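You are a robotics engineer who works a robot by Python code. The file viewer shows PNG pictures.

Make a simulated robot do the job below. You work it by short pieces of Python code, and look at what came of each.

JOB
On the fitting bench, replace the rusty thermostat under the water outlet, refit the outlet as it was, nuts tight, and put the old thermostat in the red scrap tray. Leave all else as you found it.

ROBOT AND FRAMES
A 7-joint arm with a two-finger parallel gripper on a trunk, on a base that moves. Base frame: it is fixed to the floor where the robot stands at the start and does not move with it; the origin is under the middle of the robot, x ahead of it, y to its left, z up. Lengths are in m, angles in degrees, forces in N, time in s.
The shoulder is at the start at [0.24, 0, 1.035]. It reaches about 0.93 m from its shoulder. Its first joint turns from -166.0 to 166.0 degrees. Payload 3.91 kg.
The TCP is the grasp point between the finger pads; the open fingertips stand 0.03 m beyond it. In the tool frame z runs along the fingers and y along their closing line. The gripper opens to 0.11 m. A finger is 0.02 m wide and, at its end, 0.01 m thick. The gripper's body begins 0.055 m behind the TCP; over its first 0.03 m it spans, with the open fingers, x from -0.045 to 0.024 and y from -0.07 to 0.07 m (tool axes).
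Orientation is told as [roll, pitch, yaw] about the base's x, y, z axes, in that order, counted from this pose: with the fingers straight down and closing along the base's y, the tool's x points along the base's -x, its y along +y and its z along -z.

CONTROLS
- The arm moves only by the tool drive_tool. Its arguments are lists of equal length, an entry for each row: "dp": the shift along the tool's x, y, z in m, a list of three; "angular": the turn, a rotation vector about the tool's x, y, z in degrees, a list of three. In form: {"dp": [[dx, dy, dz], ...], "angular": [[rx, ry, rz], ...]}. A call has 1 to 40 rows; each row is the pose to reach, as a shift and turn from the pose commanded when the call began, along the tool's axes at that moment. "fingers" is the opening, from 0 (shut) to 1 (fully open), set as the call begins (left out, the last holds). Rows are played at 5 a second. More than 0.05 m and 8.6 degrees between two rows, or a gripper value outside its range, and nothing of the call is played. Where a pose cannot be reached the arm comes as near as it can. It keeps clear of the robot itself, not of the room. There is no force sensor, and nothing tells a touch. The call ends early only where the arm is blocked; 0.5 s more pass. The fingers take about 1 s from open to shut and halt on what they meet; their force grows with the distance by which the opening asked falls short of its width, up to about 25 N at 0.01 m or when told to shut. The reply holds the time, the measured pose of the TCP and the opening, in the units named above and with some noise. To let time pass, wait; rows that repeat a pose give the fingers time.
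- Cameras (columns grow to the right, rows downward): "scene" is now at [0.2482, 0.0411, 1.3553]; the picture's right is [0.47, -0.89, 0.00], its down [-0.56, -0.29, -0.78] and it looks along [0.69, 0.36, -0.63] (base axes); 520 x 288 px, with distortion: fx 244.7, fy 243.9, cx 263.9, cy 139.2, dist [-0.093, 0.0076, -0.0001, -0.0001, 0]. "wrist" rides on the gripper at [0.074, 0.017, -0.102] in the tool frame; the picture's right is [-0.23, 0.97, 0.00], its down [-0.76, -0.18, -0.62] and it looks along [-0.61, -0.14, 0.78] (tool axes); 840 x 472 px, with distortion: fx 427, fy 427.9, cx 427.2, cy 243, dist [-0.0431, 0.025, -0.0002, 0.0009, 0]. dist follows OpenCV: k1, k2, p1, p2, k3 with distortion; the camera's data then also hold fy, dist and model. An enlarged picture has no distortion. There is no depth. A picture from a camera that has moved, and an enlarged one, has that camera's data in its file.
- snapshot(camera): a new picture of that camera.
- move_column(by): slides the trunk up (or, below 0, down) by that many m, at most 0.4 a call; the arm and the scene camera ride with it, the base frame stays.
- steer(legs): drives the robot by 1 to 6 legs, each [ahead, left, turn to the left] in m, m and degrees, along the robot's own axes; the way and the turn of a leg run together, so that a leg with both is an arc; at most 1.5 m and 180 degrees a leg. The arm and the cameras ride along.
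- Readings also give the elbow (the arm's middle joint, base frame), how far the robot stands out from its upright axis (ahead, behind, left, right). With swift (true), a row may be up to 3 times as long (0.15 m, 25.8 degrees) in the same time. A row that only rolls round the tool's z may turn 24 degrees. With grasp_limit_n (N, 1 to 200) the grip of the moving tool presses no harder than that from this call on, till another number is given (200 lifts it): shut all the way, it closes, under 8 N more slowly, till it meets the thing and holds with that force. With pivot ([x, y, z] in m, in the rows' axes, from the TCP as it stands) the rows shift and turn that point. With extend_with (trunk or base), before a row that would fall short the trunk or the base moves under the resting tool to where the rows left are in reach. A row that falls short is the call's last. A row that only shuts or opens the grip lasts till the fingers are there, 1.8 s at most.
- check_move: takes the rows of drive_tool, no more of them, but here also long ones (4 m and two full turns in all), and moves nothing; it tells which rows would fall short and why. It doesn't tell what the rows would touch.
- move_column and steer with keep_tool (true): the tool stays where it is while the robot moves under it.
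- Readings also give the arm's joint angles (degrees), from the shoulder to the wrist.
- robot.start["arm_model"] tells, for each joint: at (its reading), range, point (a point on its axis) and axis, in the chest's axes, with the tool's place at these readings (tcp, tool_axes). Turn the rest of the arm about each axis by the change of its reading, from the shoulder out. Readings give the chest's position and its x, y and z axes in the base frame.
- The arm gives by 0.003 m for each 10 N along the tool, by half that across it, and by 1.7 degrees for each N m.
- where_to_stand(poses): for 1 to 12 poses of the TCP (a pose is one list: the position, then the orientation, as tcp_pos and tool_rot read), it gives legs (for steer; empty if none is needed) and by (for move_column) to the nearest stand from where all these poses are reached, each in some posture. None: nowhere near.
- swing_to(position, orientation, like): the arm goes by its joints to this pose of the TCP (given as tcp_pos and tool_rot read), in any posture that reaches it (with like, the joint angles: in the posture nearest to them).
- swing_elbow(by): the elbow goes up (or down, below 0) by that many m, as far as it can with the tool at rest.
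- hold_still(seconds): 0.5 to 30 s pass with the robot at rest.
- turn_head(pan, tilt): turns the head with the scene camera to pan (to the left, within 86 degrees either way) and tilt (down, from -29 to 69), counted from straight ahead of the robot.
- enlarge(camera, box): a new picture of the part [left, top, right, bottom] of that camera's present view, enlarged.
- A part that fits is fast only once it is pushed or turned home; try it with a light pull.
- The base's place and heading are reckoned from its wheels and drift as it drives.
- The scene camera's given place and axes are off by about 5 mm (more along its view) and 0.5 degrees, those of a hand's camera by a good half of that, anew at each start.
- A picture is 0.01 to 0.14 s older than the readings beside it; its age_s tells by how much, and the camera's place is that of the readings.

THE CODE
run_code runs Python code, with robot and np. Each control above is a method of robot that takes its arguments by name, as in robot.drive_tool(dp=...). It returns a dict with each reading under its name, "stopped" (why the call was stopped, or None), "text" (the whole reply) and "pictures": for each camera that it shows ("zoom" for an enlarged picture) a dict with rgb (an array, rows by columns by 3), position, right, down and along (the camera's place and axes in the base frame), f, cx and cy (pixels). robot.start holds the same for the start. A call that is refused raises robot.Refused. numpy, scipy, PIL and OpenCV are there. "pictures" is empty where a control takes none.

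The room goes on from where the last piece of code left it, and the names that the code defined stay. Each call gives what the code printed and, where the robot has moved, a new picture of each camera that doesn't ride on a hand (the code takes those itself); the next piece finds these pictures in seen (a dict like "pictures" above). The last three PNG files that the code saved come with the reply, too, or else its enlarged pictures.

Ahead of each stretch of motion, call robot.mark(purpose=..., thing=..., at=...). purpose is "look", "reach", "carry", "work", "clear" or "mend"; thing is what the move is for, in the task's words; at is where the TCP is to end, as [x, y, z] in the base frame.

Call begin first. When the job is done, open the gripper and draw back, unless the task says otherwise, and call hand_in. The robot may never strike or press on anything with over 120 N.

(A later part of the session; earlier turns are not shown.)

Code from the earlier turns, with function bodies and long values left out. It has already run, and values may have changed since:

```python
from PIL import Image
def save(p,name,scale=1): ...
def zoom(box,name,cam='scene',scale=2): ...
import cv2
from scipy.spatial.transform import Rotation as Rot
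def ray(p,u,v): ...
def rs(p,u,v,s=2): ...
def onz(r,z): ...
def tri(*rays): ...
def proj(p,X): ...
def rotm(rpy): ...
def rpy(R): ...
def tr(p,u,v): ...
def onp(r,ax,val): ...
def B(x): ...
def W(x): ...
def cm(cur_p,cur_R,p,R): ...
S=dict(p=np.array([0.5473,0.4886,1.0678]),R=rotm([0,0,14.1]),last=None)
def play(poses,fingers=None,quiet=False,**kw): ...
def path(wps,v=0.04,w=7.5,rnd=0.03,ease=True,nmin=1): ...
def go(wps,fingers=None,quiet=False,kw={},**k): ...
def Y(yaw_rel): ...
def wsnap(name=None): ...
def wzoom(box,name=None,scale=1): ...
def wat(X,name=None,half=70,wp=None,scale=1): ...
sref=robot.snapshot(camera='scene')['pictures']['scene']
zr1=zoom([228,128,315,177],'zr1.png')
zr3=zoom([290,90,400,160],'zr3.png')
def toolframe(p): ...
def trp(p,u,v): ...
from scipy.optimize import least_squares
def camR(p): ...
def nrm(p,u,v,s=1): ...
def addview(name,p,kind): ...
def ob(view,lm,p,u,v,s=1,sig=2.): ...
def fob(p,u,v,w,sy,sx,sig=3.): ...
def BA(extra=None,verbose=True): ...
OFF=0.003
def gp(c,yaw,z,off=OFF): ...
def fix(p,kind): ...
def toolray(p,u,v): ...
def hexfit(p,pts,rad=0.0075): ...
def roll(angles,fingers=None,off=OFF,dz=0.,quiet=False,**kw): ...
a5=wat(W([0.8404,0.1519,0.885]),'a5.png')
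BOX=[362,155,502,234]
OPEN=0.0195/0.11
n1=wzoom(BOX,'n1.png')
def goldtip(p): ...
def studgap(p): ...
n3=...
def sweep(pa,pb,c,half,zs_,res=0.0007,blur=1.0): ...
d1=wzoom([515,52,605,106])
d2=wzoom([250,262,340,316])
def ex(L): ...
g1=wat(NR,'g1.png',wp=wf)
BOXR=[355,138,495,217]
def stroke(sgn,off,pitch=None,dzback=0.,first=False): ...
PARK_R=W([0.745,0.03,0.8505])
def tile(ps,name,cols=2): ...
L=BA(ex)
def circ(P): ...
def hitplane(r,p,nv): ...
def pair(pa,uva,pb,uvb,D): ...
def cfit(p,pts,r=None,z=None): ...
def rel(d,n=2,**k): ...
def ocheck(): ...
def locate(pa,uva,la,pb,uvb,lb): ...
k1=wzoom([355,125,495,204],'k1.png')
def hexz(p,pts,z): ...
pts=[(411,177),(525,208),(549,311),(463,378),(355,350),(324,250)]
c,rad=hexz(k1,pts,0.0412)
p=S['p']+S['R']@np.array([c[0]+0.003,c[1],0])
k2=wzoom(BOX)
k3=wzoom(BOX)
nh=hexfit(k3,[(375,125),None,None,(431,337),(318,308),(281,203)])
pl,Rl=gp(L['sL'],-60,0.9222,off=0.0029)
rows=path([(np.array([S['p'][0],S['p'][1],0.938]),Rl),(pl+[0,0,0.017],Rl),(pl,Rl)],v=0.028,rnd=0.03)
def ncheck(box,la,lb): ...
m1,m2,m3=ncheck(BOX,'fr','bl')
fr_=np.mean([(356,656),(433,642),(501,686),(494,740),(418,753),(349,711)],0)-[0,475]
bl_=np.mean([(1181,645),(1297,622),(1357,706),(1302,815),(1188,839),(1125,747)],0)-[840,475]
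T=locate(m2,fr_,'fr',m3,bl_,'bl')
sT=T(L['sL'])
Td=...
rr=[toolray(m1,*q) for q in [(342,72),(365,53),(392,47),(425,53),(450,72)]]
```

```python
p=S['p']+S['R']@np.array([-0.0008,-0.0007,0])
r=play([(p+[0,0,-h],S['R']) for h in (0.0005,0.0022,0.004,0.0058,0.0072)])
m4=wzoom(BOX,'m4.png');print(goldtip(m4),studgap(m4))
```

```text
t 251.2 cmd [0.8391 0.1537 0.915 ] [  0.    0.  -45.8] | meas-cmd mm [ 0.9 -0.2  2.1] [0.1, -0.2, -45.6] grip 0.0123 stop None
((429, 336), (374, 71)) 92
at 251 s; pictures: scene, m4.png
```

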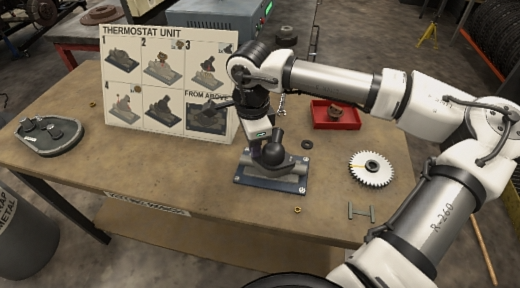

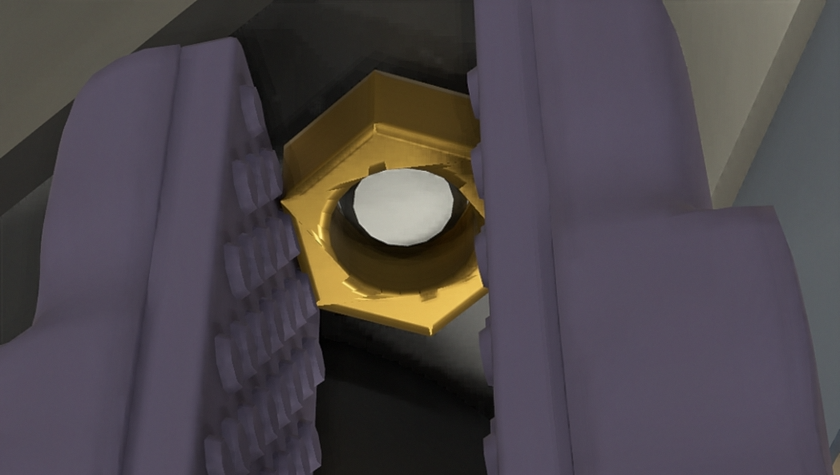

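```python
robot.mark(purpose='work',thing='left nut, screw down tight',at=[pl[0],pl[1],0.9098])
r=roll([-15,-38,-54,-60],off=OFF,dz=-0.0004); NS=1
m5=wzoom(BOX);print(NS,goldtip(m5),studgap(m5))
for i in range(5):
    stroke(-1,OFF); NS+=1
    m6=wzoom(BOX);print(NS,goldtip(m6),studgap(m6))
tile([m5,m6],'t1.png')
```

```text
t 252.4 cmd [0.8421 0.1537 0.9146] [   0.     0.  -105.8] | meas-cmd mm [-0.2 -0.1 -0.4] [0.2, 0.0, -105.8] grip 0.0123 stop None
1 ((478, 226), (374, 72)) None
t 255.5 z 0.9144 d [-0.6 -0.  -1. ] [0.2, 0.1, -105.7] 0.0122
2 ((477, 227), (372, 72)) None
t 258.8 z 0.9142 d [-0.4  1.6  0.2] [0.1, 0.1, -105.8] 0.0124
3 ((479, 225), (374, 77)) None
t 262.4 z 0.914 d [-0.5 -1.   0.3] [0.0, 0.2, -105.9] 0.0123
4 ((477, 231), (372, 68)) None
t 265.7 z 0.9138 d [-0.9 -0.  -0.2] [-0.1, 0.3, -105.9] 0.0122
5 ((478, 226), (372, 77)) None
t 269.4 z 0.9136 d [-0.2  0.6 -0.5] [0.0, 0.0, -105.6] 0.012
6 ((478, 226), (373, 75)) None
at 269 s; pictures: scene, t1.png
```

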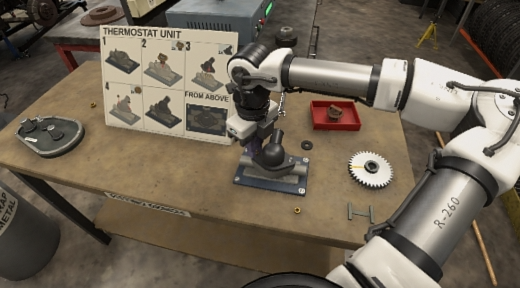

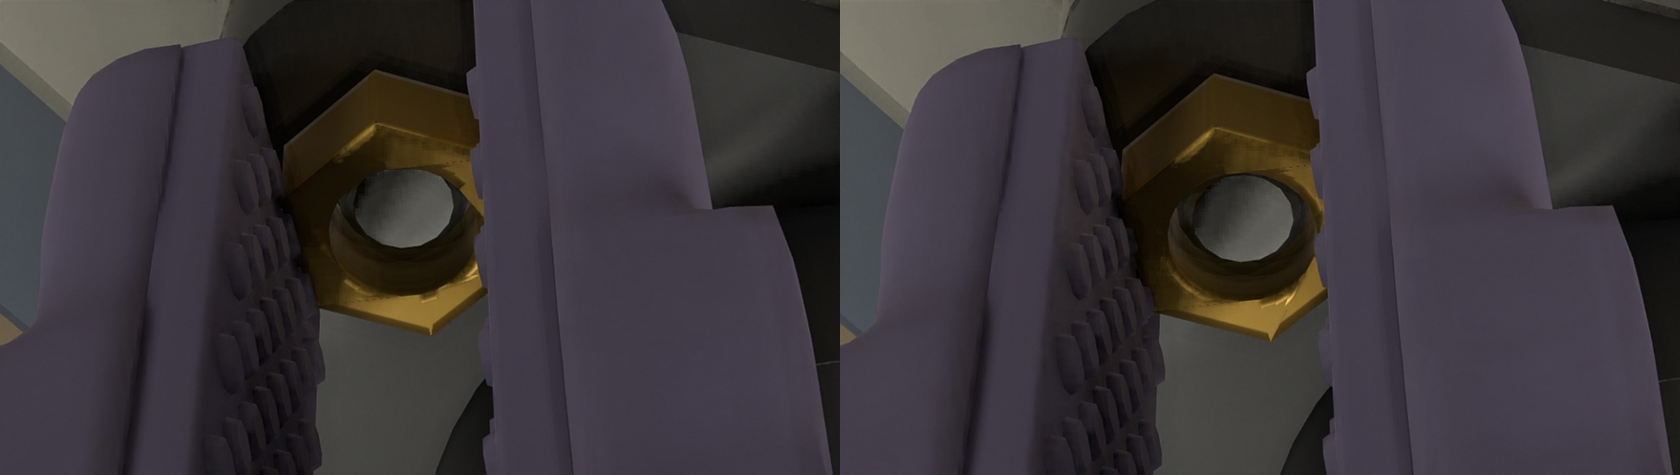

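```python
for i in range(16):
    stroke(-1,OFF); NS+=1
m7=wzoom(BOX)
stroke(-1,OFF); NS+=1
m8=wzoom(BOX); tile([m7,m8,a5,n1],'t1.png'); print(NS)
```

```text
t 273.0 z 0.9133 d [ 0.1  1.1 -0.5] [0.0, 0.4, -106.0] 0.0122
t 275.9 z 0.9131 d [-0.1  1.2  0.4] [-0.1, 0.2, -105.9] 0.0122
t 279.2 z 0.9129 d [-0.2  0.2 -0.3] [-0.1, 0.2, -105.7] 0.0123
t 282.6 z 0.9127 d [-0.5  1.  -1.6] [0.0, 0.1, -106.2] 0.0122
t 286.0 z 0.9125 d [0.3 0.3 0.6] [-0.1, 0.3, -106.1] 0.0124
t 289.3 z 0.9123 d [ 1.5  0.9 -1.3] [-0.2, 0.1, -105.7] 0.0125
t 292.7 z 0.9121 d [-0.1  1.4 -0.1] [0.1, 0.1, -105.8] 0.0124
t 295.8 z 0.9119 d [-0.7  1.5  0.1] [0.1, 0.2, -105.9] 0.0125
t 299.4 z 0.9117 d [0.7 0.8 0.5] [-0.3, 0.1, -105.7] 0.0122
t 302.8 z 0.9115 d [ 0.   0.8 -0.2] [0.2, 0.1, -105.8] 0.0124
t 306.1 z 0.9113 d [-0.5 -0.3 -1.7] [0.1, 0.1, -105.6] 0.0123
t 310.6 z 0.9111 d [ 1.2  0.5 -0.4] [0.0, 0.3, -105.6] 0.0124
t 314.4 z 0.9108 d [0.5 1.2 0.3] [0.0, 0.0, -105.8] 0.0125
t 318.0 z 0.9106 d [0.5 2.2 0.2] [-0.2, 0.4, -105.6] 0.0122
t 321.7 z 0.9104 d [ 0.4  1.4 -2.8] [0.1, 0.1, -105.7] 0.0123
t 326.0 z 0.9102 d [-0.5  0.3 -0. ] [-0.1, 0.2, -105.8] 0.0123
t 329.2 z 0.91 d [-1.6  0.2  0.6] [-0.2, 0.2, -105.8] 0.0124
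23
at 329 s; pictures: scene, t1.png
```

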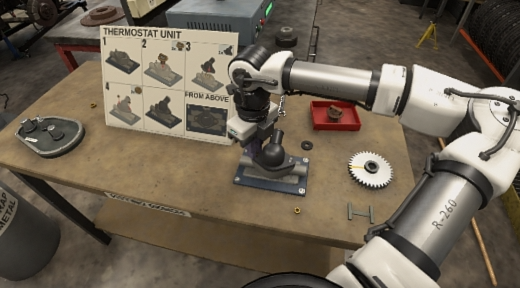

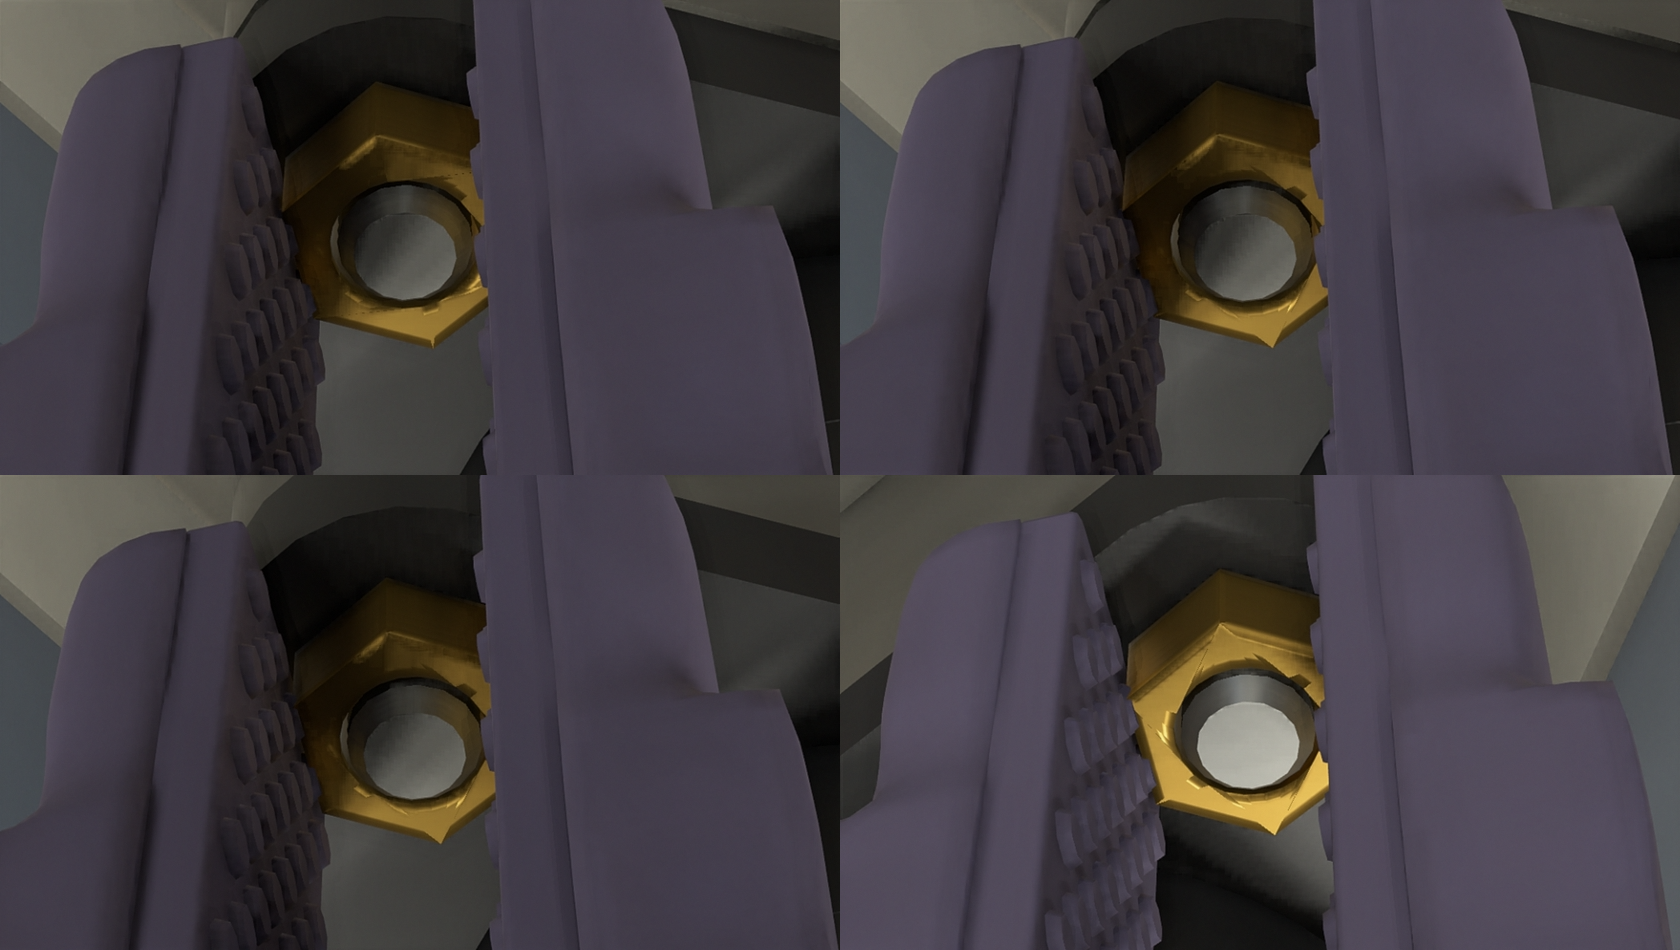

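```python
roll([0,20,43,60],fingers=OPEN,off=OFF,quiet=True)
r=roll([0,-15,-32,-48,-60],fingers=0,off=OFF,dz=-0.0001); NS+=1
m9=wzoom(BOX); tile([m8,m9],'t1.png')
```

```text
t 332.7 cmd [0.8421 0.1537 0.9099] [   0.     0.  -105.8] | meas-cmd mm [ 1.6 -0.3 -0.2] [-0.2, 0.0, -105.7] grip 0.0124 stop None
at 333 s; pictures: scene, t1.png
```

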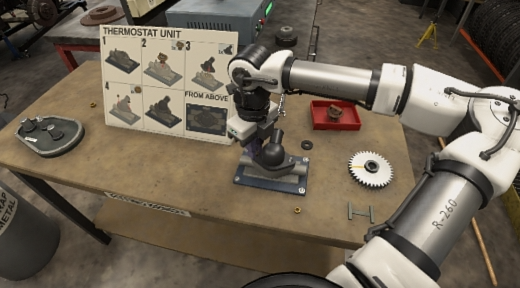

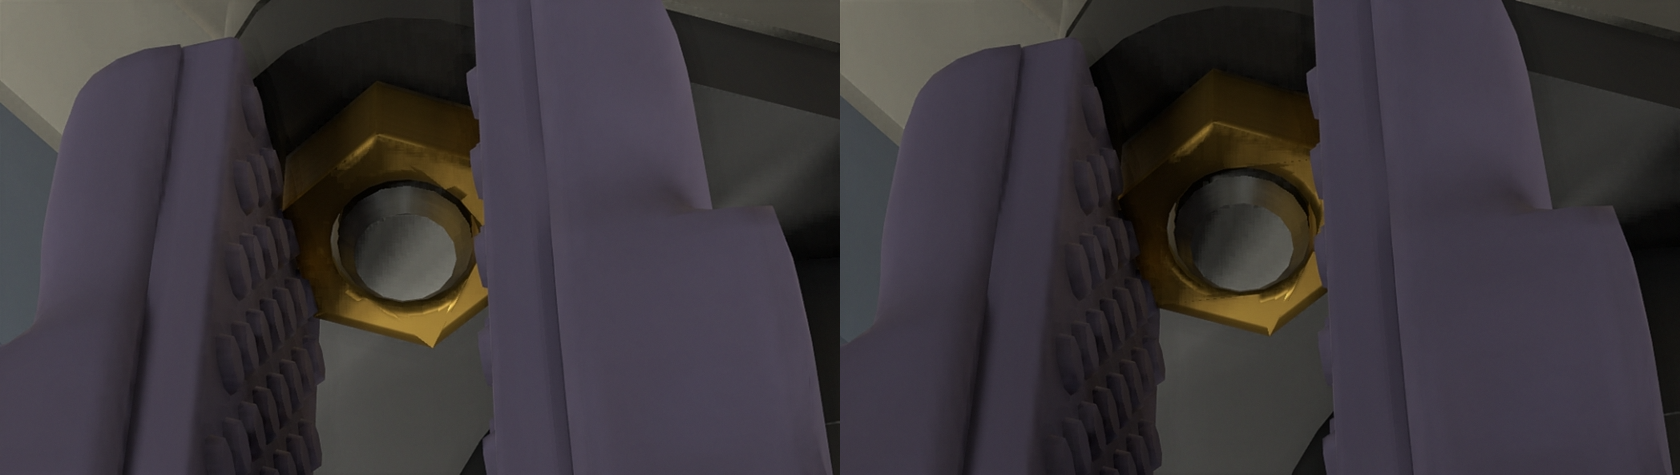

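```python
roll([0,20,43,60],fingers=OPEN,off=OFF,quiet=True)
r=roll([0,-6,-13,-20],fingers=0,off=OFF)
m10=wzoom(BOX); tile([m9,m10],'t1.png')
```

```text
t 336.3 cmd [0.8401 0.154  0.9099] [  0.    0.  -65.8] | meas-cmd mm [ 1.1 -0.3 -0. ] [0.1, 0.0, -65.1] grip 0.0124 stop None
at 336 s; pictures: scene, t1.png
```

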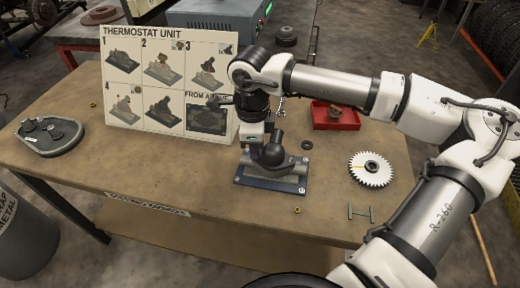

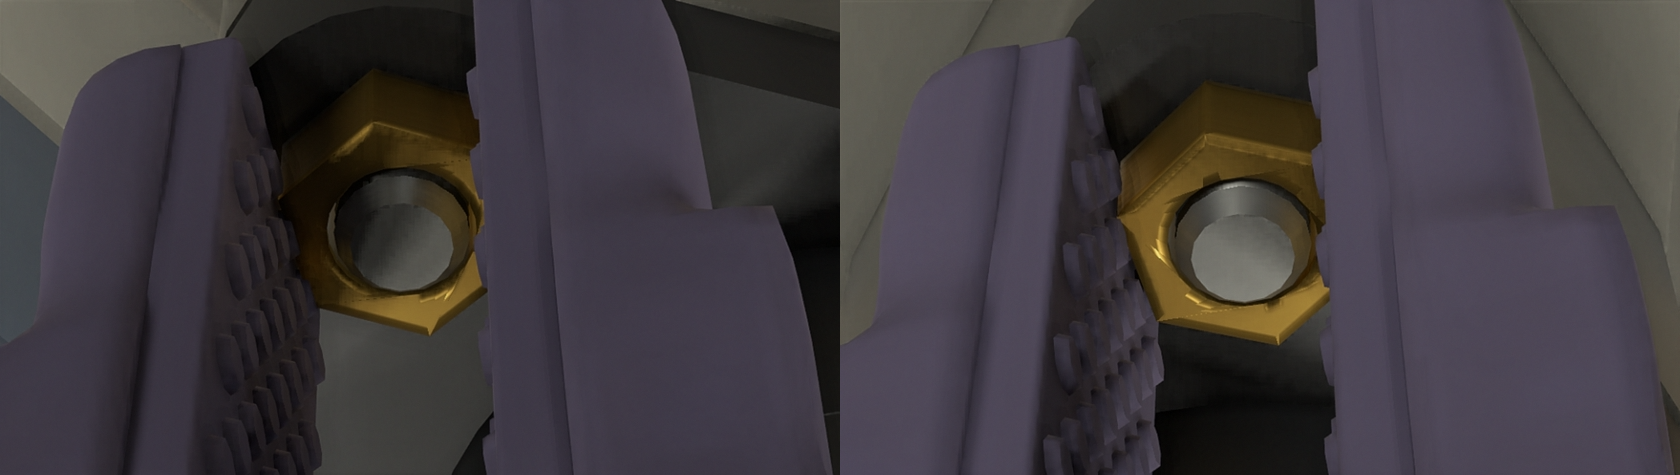

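```python
print(hexfit(m9,[(374,122),None,None,(430,335),(318,305),None]),hexfit(m10,[(367,133),None,None,(439,345),(319,320),(278,217)]))
r=roll([-4,-8],off=OFF)
m11=wzoom(BOX); tile([m10,m11],'t1.png')
```

```text
(array([-0.0029, -0.    ,  0.0255]), np.float64(-0.5107022691312686), np.float64(0.12509893378615944)) (array([-0.0018,  0.0002,  0.0227]), np.float64(-3.6607924373759033), np.float64(0.04291725641697346))
t 337.0 cmd [0.8405 0.1541 0.9099] [  0.    0.  -73.8] | meas-cmd mm [ 1.2 -0.2 -0. ] [-0.1, 0.1, -73.3] grip 0.0131 stop None
at 337 s; pictures: scene, t1.png
```

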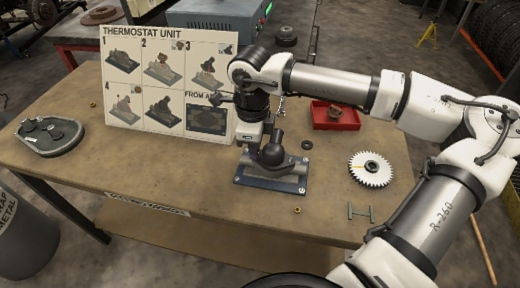

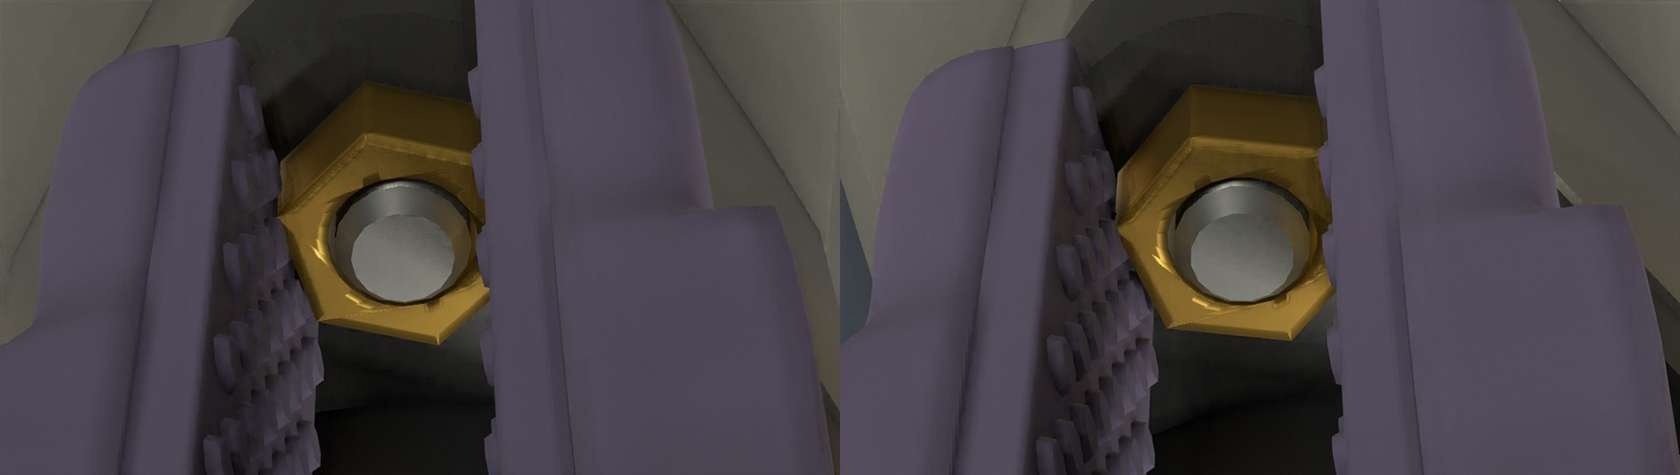

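```python
print(hexfit(m11,[(352,137),None,None,(451,339),(329,328),(276,228)]))
robot.mark(purpose='clear',thing='left nut',at=list(S['p']+[0,0,0.02]))
p0=S['p'].copy();R0_=S['R'].copy()
rows=[(p0,R0_),(p0+[0,0,0.006],R0_),(p0+[0,0,0.02],R0_)]
r=play(rows,fingers=0.022/0.11)
m12=wat(L['sL'],half=70)
robot.mark(purpose='reach',thing='right nut',at=list(PARK_R))
rows=path([(W([0.785,0.145,0.945]),Y(-75)),(PARK_R+[0,0,0.085],Y(-60)),(PARK_R+[0,0,0.018],Y(-60))],v=0.033,rnd=0.04)
print(np.round([B(a) for a,b in rows],3))
r=play(rows)
k4=wzoom([350,110,490,189]); tile([m12,k4],'t1.png')
```

```text
(array([-0.0021,  0.0001,  0.0233]), np.float64(-10.176321335942973), np.float64(0.05020345916665103))
t 338.4 cmd [0.8405 0.1541 0.9299] [  0.    0.  -73.8] | meas-cmd mm [-0.3 -0.5  0.3] [-0.1, 0.1, -73.8] grip 0.0223 stop None
[[0.824 0.151 0.934]
 [0.797 0.145 0.941]
 [0.778 0.123 0.943]
 [0.768 0.095 0.941]
 [0.757 0.066 0.938]
 [0.748 0.039 0.93 ]
 [0.745 0.03  0.902]
 [0.745 0.03  0.879]
 [0.745 0.03  0.868]]
t 340.6 cmd [0.745  0.03   0.8685] [  0.    0.  -45.8] | meas-cmd mm [ 0.2  0.6 -0.7] [0.0, -0.1, -45.7] grip 0.0223 stop None
at 341 s; pictures: scene, t1.png
```

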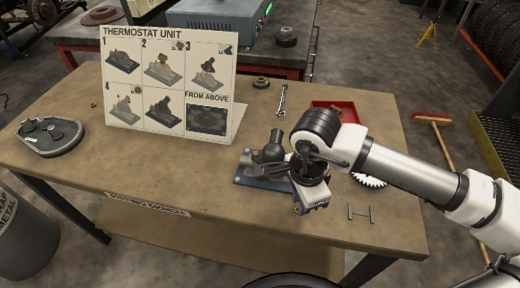

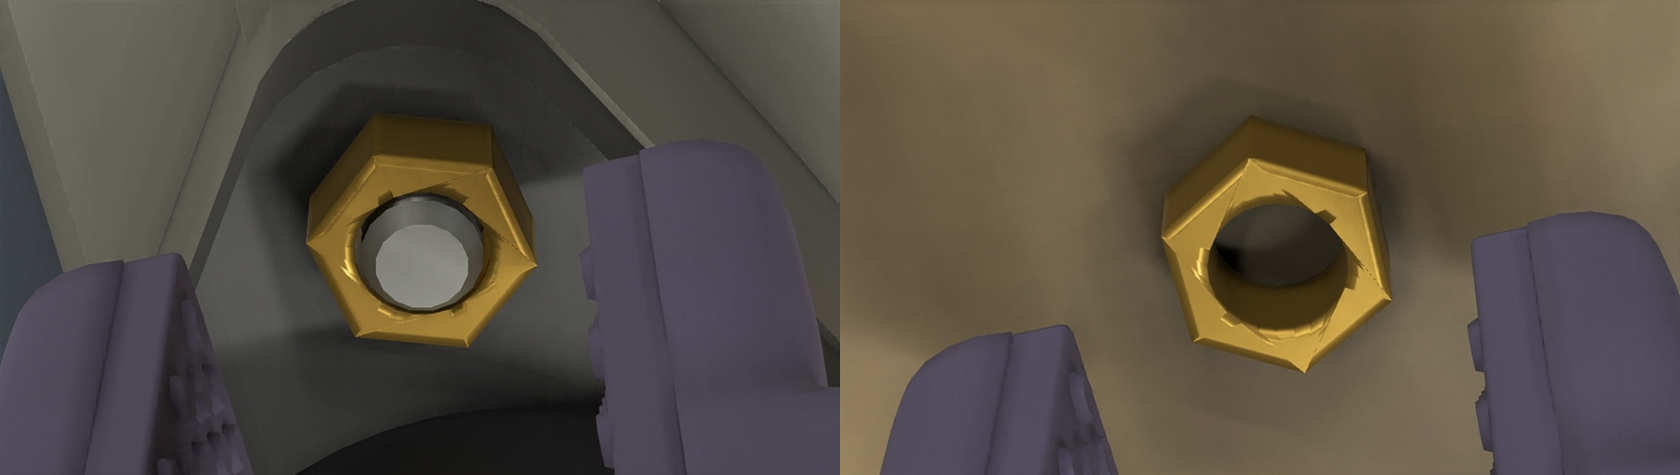

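```python
pts=[(1249-840,158),(1367-840,192),(1392-840,299),(1305-840,373),(1194-840,341),(1162-840,237)]
print(hexfit(k4,pts)); c,rad=hexz(k4,pts,0.0412);print(c,rad)
p=S['p']+S['R']@np.array([c[0]-0.003,c[1],0]);p[2]=0.8507
r=go([(p,S['R'])],v=0.008)
k5=wzoom(BOXR)
r=play([(S['p'],S['R'])],fingers=0)
k6=wzoom(BOXR); tile([k5,k6],'t1.png')
```

```text
(array([ 0.0047, -0.0008,  0.0414]), np.float64(-0.32104122966386583), np.float64(0.04292151771015462))
[ 0.0048 -0.0008  0.0412] 0.00748986651648012
t 341.7 cmd [0.7435 0.0311 0.8507] [  0.    0.  -45.8] | meas-cmd mm [-1.9  0.5  0.5] [0.1, -0.1, -45.7] grip 0.0223 stop None
t 342.5 cmd [0.7435 0.0311 0.8507] [  0.    0.  -45.8] | meas-cmd mm [-2.   0.4  0.5] [0.1, -0.1, -45.7] grip 0.0122 stop None
at 343 s; pictures: scene, t1.png
```

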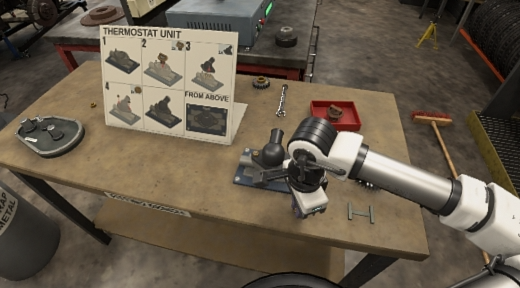

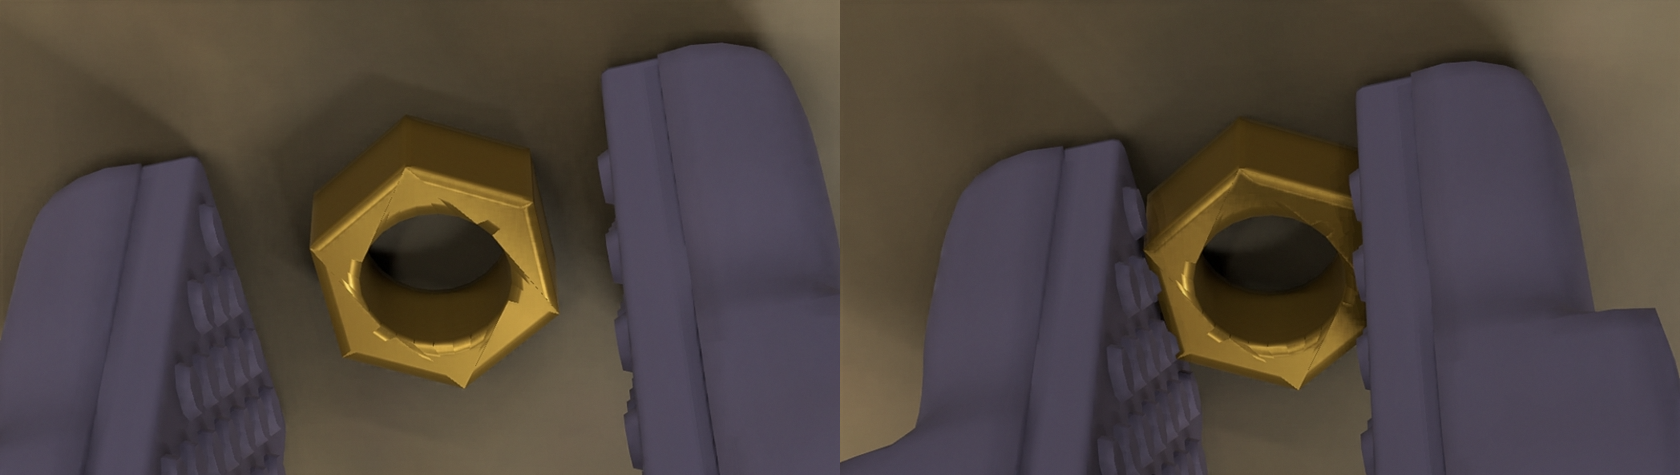

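```python
print(hexfit(k5,[(406,167),(531,202),(559,313),(465,388),(343,357),(310,250)]),hexfit(k6,[(400,168),None,None,(459,389),(337,358),(305,251)]))
nz=0.0243
NH=np.mean([onp(toolray(k6,*q),2,nz) for q in [(400,168),(459,389)]],0);print(NH)
pr,Rr=gp(L['sR'],-63,0.9218,off=-NH[0])
robot.mark(purpose='carry',thing='right nut onto its stud',at=[pr[0],pr[1],0.915])
out=W([0,-0.004,0])
rows=path([(np.array([S['p'][0],S['p'][1],0.938]),S['R']),(pr+out+[0,0,0.017],Rr),(pr,Rr)],v=0.026,rnd=0.03)
print(np.round([B(a) for a,b in rows],3))
r=play(rows)
m1,m2,m3=ncheck(BOXR,'fr','br')
```

```text
(array([0.0017, 0.0003, 0.024 ]), np.float64(-0.5415066346463533), np.float64(0.044623691926708384)) (array([0.0019, 0.    , 0.0236]), np.float64(-0.26269271648315495), np.float64(0.04575693632067526))
[ 0.0015 -0.      0.0243]
[[0.743 0.031 0.865]
 [0.743 0.031 0.89 ]
 [0.744 0.031 0.915]
 [0.757 0.035 0.935]
 [0.781 0.042 0.938]
 [0.805 0.05  0.939]
 [0.829 0.057 0.939]
 [0.841 0.063 0.93 ]
 [0.841 0.065 0.922]]
t 344.7 cmd [0.8414 0.0648 0.9218] [  0.    0.  -48.8] | meas-cmd mm [-0.1  1.  -1.1] [0.2, -0.1, -48.7] grip 0.0122 stop None
at 345 s; pictures: scene, w.png, t1.png
```

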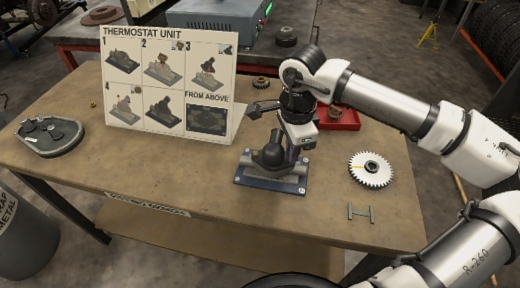

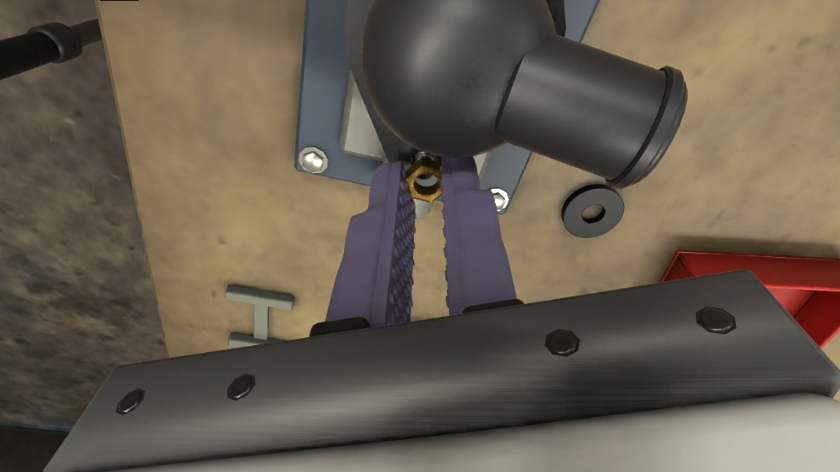

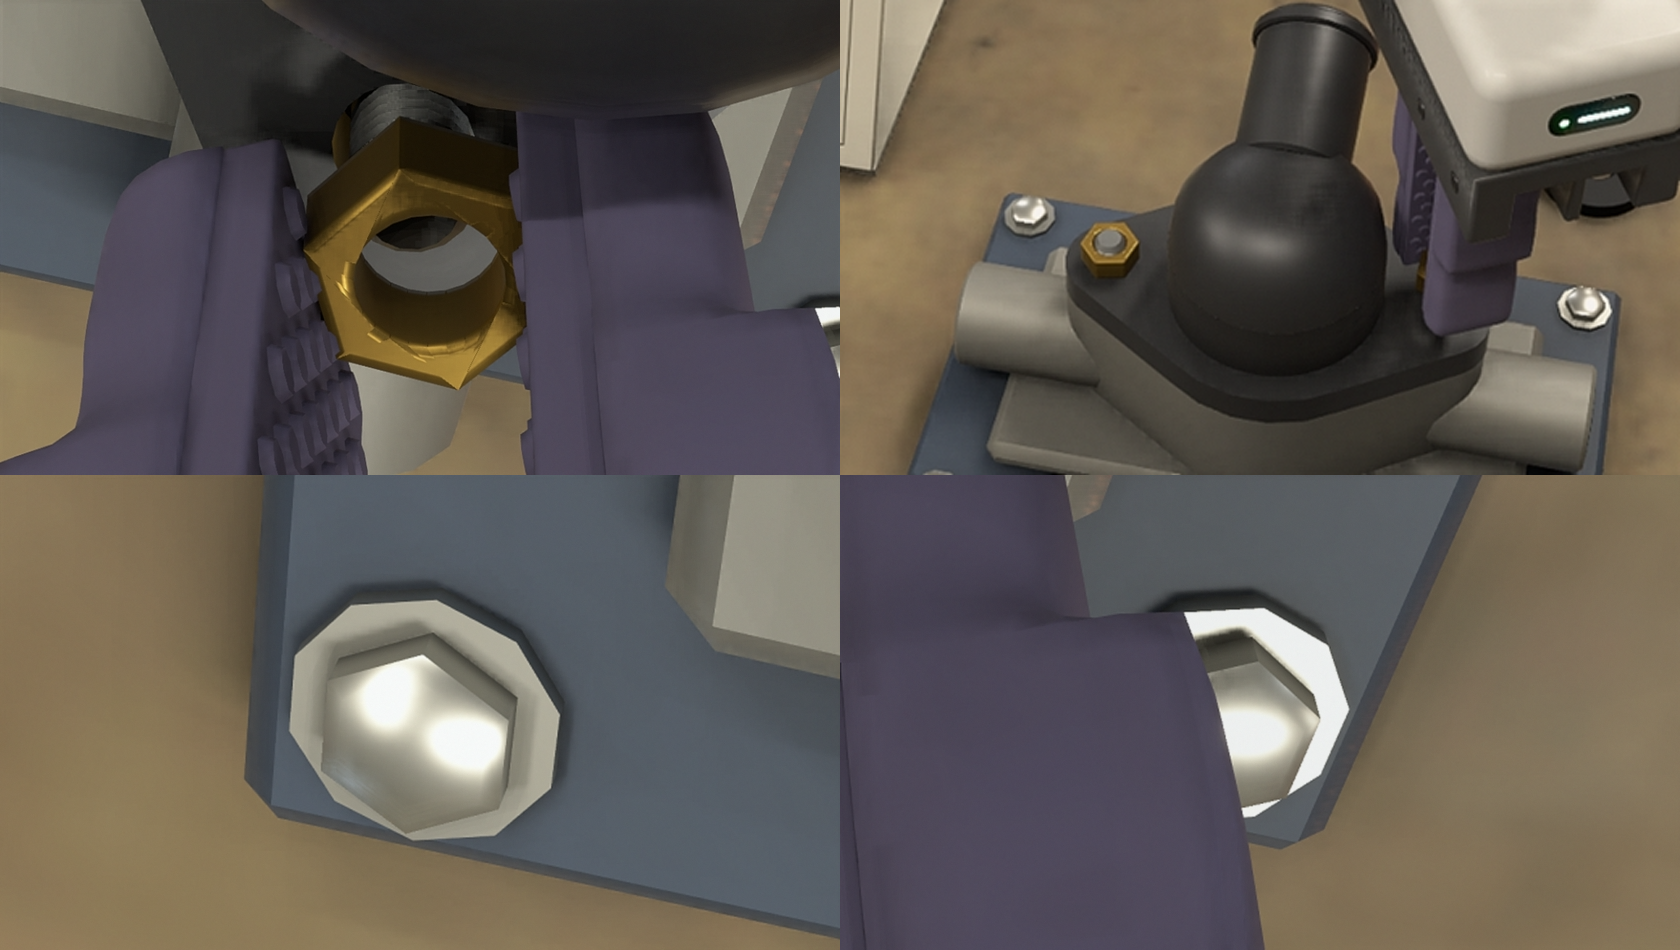

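```python
fr_=np.mean([(328,678),(423,654),(509,720),(500,809),(406,833),(321,769)],0)-[0,475]
T=locate(m2,fr_,'fr',m3,np.array([1225,742])-[840,475],'br'); sT=T(L['sR']);print('stud by bolts',sT)
rr=[toolray(m1,*q) for q in [(349,128),(358,102),(378,87),(400,83),(450,97),(470,120)]]
for zs_ in (0.033,0.034):
    s=least_squares(lambda x:[1000*(np.linalg.norm(onp(q,2,zs_+0.008)[:2]-x)-0.004) for q in rr],[0.002,0],x_scale=1e-3);print('stud foot',s.x)
    r2=[toolray(m1,*q) for q in [(378,237),(400,248),(420,251),(445,243),(466,224)]]
    s=least_squares(lambda x:[1000*(np.linalg.norm(onp(q,2,zs_+0.001)[:2]-x)-0.004) for q in r2],[0.002,0],x_scale=1e-3);print('stud tip',s.x)
```

```text
stud by bolts [ 0.0019 -0.0015  0.0332]
stud foot [ 0.0022 -0.0013]
stud tip [ 0.0023 -0.0009]
stud foot [ 0.0017 -0.0014]
stud tip [ 0.0017 -0.001 ]
at 345 s; pictures: none, as the robot has not moved
```

```python
p=S['p']+S['R']@np.array([0.0003,-0.0012,0])
r=play([(p+[0,0,-h],S['R']) for h in (0.0003,0.0018,0.0036,0.0053,0.0067)])
m4=wzoom(BOXR,'m4.png')
```

```text
t 346.0 cmd [0.8402 0.0645 0.9151] [  0.    0.  -48.8] | meas-cmd mm [0.  0.2 0.8] [0.2, -0.1, -48.7] grip 0.0122 stop None
at 346 s; pictures: scene, m4.png
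```

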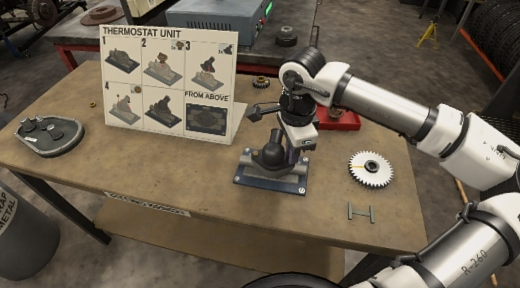

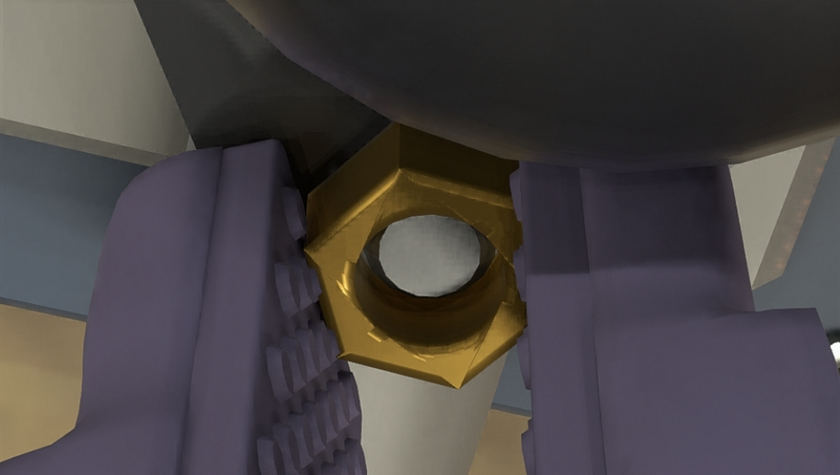

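```python
def roll_to(p1,angles,fingers=None):
    Rz=Rot.from_euler('z',-angles[-1],degrees=True).as_matrix(); d=S['R'].T@(p1-S['p'])
    piv=np.r_[np.linalg.solve((np.eye(3)-Rz)[:2,:2],d[:2]),0]
    kw={} if fingers is None else dict(fingers=float(fingers))
    r=robot.drive_tool(dp=[[0,0,float(d[2]*a/angles[-1])] for a in angles],angular=[[0,0,float(-a)] for a in angles],pivot=[float(v) for v in piv],**kw)
    S['p']=np.array(p1);S['R']=S['R']@Rz;S['last']=r
    if r['stopped']: print(r['text']); raise RuntimeError('stopped')
    return r
CR_=W([0.8402,0.0656,0])
robot.mark(purpose='work',thing='right nut, screw down tight',at=[pr[0],pr[1],0.9098])
r=roll([-14,-36,-51,-57],off=-0.0017,dz=-0.0004); NS=1
m5=wzoom(BOXR)
roll_to(gp(CR_,-60,0.9147,off=-OFF)[0],[0,20,43,60],fingers=OPEN)
stroke(-1,-OFF,first=True); NS+=1
for i in range(4):
    stroke(-1,-OFF); NS+=1
m6=wzoom(BOXR); tile([m5,m6],'t1.png')
```

```text
t 347.1 cmd [0.8386 0.0646 0.9147] [   0.     0.  -105.8] | meas-cmd mm [-0.3  0.8  0.2] [0.5, 0.1, -106.0] grip 0.0122 stop None
t 350.8 z 0.9145 d [ 0.3 -0.1 -0.2] [-0.3, 0.0, -105.8] 0.0122
t 354.1 z 0.9143 d [ 0.7  0.8 -0.7] [-0.2, 0.3, -106.0] 0.0122
t 357.4 z 0.9141 d [0.6 1.2 0.6] [0.0, 0.2, -105.9] 0.0121
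t 360.9 z 0.9139 d [0.3 0.8 0.5] [0.2, 0.1, -106.0] 0.0122
t 364.2 z 0.9137 d [ 0.5 -0.5 -0.6] [-0.2, 0.1, -105.8] 0.0124
at 364 s; pictures: scene, t1.png
```

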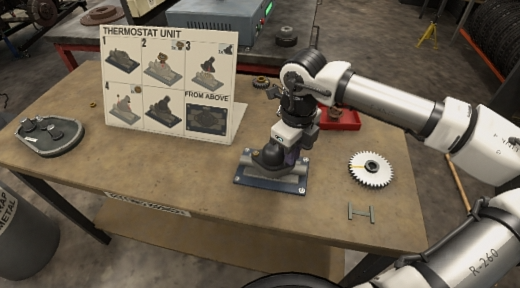

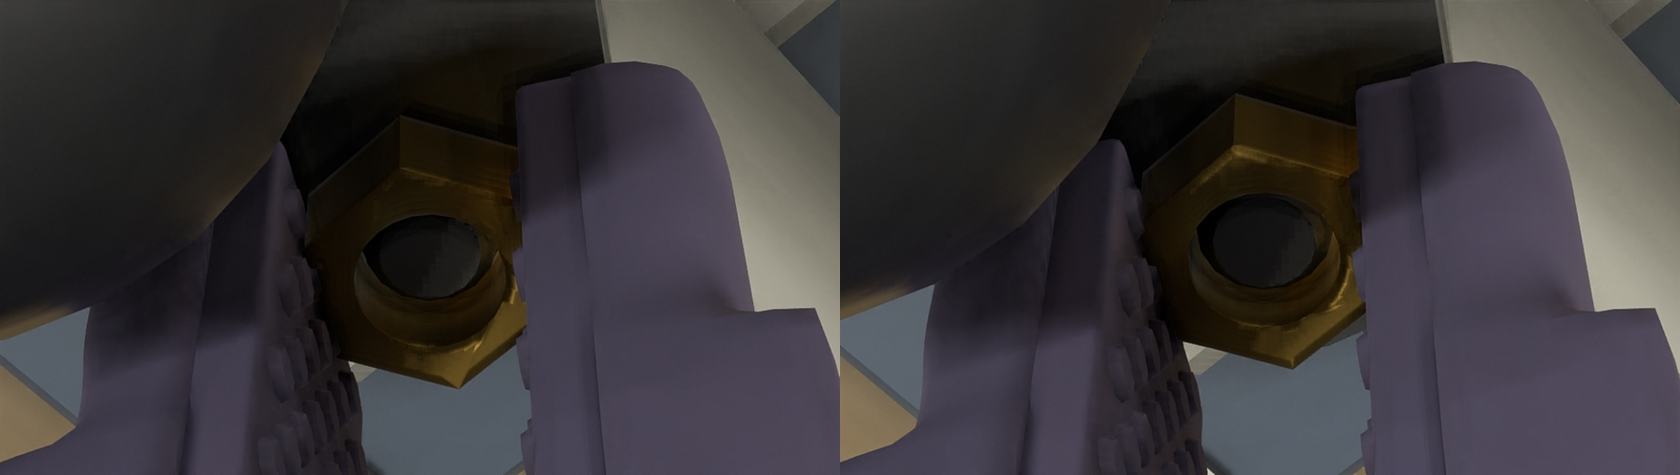

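```python
for i in range(17):
    stroke(-1,-OFF); NS+=1
m7=wzoom(BOXR)
roll([0,20,43,60],fingers=OPEN,off=-OFF,quiet=True)
r=roll([0,-15,-32,-48,-60],fingers=0,off=-OFF,dz=-0.0001); NS+=1
m8=wzoom(BOXR); tile([m7,m8],'t1.png'); print(NS)
```

```text
t 367.4 z 0.9134 d [ 0.1 -0.   0.8] [0.1, 0.0, -105.8] 0.0123
t 370.9 z 0.9132 d [0.2 1.5 1. ] [0.0, 0.3, -105.9] 0.0125
t 374.0 z 0.913 d [-0.2  0.5 -1. ] [0.1, 0.0, -105.8] 0.0122
t 377.6 z 0.9128 d [ 0.4  1.4 -1.3] [0.0, 0.2, -105.9] 0.0124
t 381.5 z 0.9126 d [ 0.6 -0.1 -0.5] [0.1, -0.1, -105.7] 0.0123
t 385.5 z 0.9124 d [-0.1  0.5 -0.1] [0.0, 0.1, -105.7] 0.0124
t 389.3 z 0.9122 d [ 0.3 -0.2  0.3] [0.0, 0.1, -105.9] 0.0124
t 393.3 z 0.912 d [-0.   0.3  1. ] [-0.1, 0.0, -105.7] 0.0122
t 396.7 z 0.9118 d [0.7 0.2 0. ] [-0.1, -0.1, -105.8] 0.0125
t 400.0 z 0.9116 d [-0.2  0.8  0.9] [-0.2, 0.1, -105.8] 0.0127
t 403.6 z 0.9114 d [ 0.2 -0.3  0.2] [-0.1, 0.1, -105.9] 0.012
t 406.9 z 0.9112 d [-0.1  0.5  0. ] [0.0, 0.2, -105.2] 0.0121
t 410.2 z 0.9109 d [0.3 0.2 0.4] [0.0, 0.4, -106.1] 0.0124
t 413.5 z 0.9107 d [1.  0.7 0.2] [-0.1, 0.1, -105.8] 0.0121
t 416.8 z 0.9105 d [ 0.5 -0.1 -0.6] [-0.1, 0.3, -106.0] 0.0124
t 420.4 z 0.9103 d [-0.6  0.5  0.5] [0.2, 0.0, -105.8] 0.0126
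t 423.8 z 0.9101 d [0.7 0.9 0.4] [0.2, -0.1, -105.7] 0.0125
t 427.3 cmd [0.8387 0.063  0.91  ] [   0.     0.  -105.8] | meas-cmd mm [-0.6 -0.3 -0.4] [0.1, 0.1, -105.6] grip 0.0124 stop None
24
at 427 s; pictures: scene, t1.png
```

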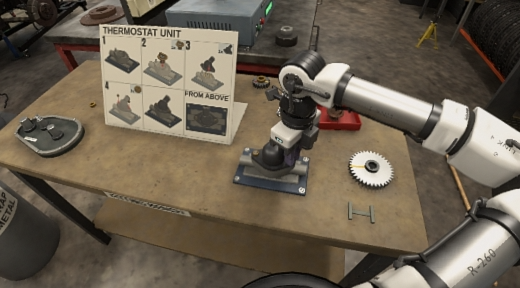

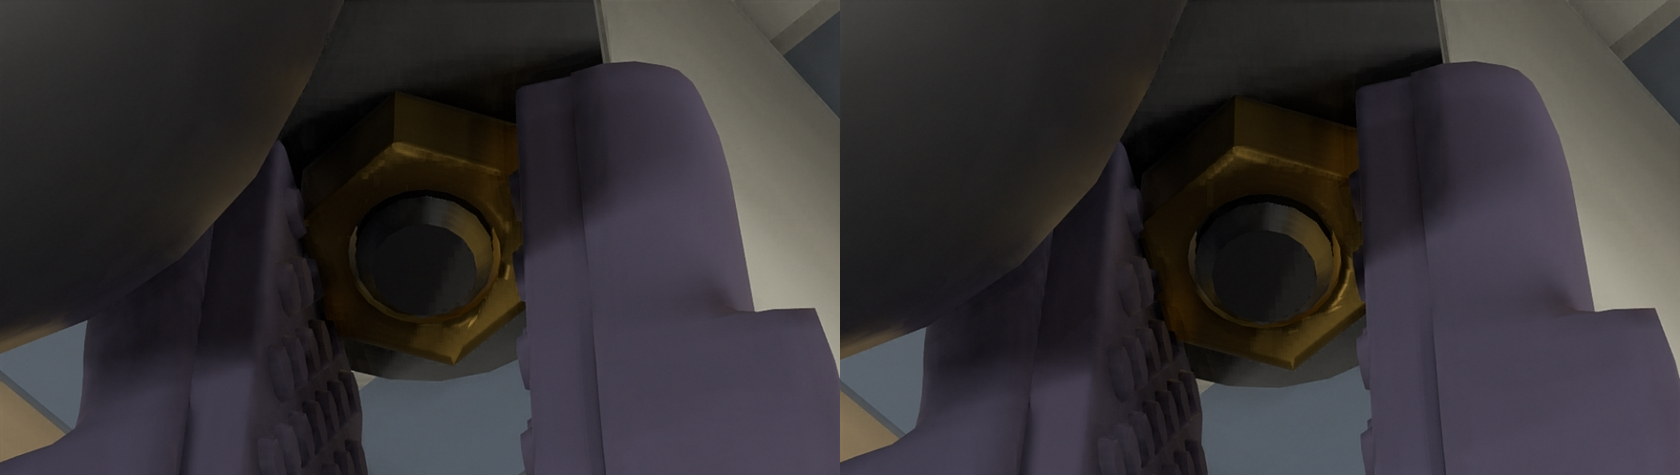

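```python
roll([0,20,43,60],fingers=OPEN,off=-OFF,quiet=True)
r=roll([0,-7,-15,-22,-27,-31],fingers=0,off=-OFF)
m9=wzoom(BOXR,'m9.png')
```

```text
t 431.0 cmd [0.8401 0.0626 0.91  ] [  0.    0.  -76.8] | meas-cmd mm [-0.3  0.4 -0.3] [0.0, 0.0, -76.5] grip 0.0132 stop None
at 431 s; pictures: scene, m9.png
```

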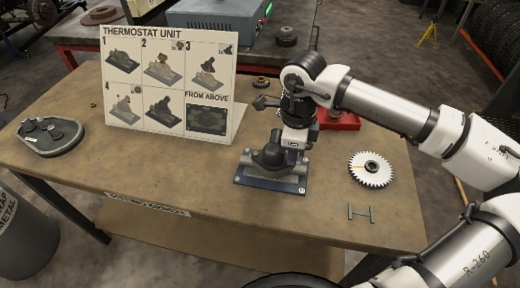

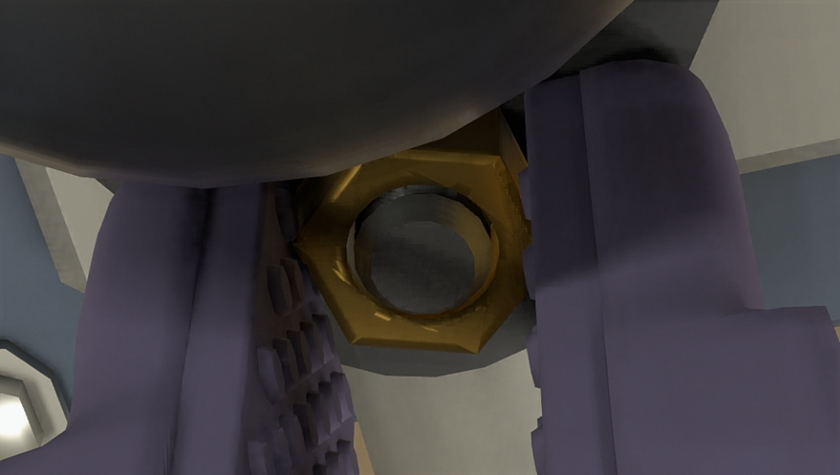

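```python
print(hexfit(m9,[None,(500,155),None,(477,353),(352,344),(295,242)]))
END=W([0.72,-0.02,1.06])
robot.mark(purpose='clear',thing='water outlet',at=list(END))
p0=S['p'].copy();R0_=S['R'].copy()
r=play([(p0+[0,0,h],R0_) for h in (0,0.006,0.022,0.045,0.062)],fingers=0.022/0.11)
m13=wat(L['sR'],half=70)
r=go([(END,Y(-70))],fingers=1.0,v=0.035)
zend=zoom([228,128,315,177]if False else [228,128,315,177],'zend.png')
zt3=zoom([290,90,400,160],'zt3.png')
send=robot.snapshot(camera='scene')['pictures']['scene']
big=lambda p:dict(rgb=cv2.resize(p['rgb'],(840,475),interpolation=cv2.INTER_CUBIC))
tile([big(zr1),big(zend),big(zr3),big(zt3)],'t1.png'); tile([g1,m13,big(sref),big(send)],'t2.png')
Image.open('zend.png').save('zend.png')
```

```text
(array([0.0034, 0.    , 0.0246]), np.float64(-12.193236377801238), np.float64(0.05040285622395648))
t 432.8 cmd [0.8401 0.0626 0.972 ] [  0.    0.  -76.8] | meas-cmd mm [0.8 0.3 1.6] [0.0, 0.0, -76.5] grip 0.0223 stop None
t 434.6 cmd [ 0.72 -0.02  1.06] [  0.    0.  -55.8] | meas-cmd mm [ 0.3 -0.2  1.6] [0.3, 0.1, -55.5] grip 0.1095 stop None
at 435 s; pictures: scene, t1.png, t2.png, zend.png
```

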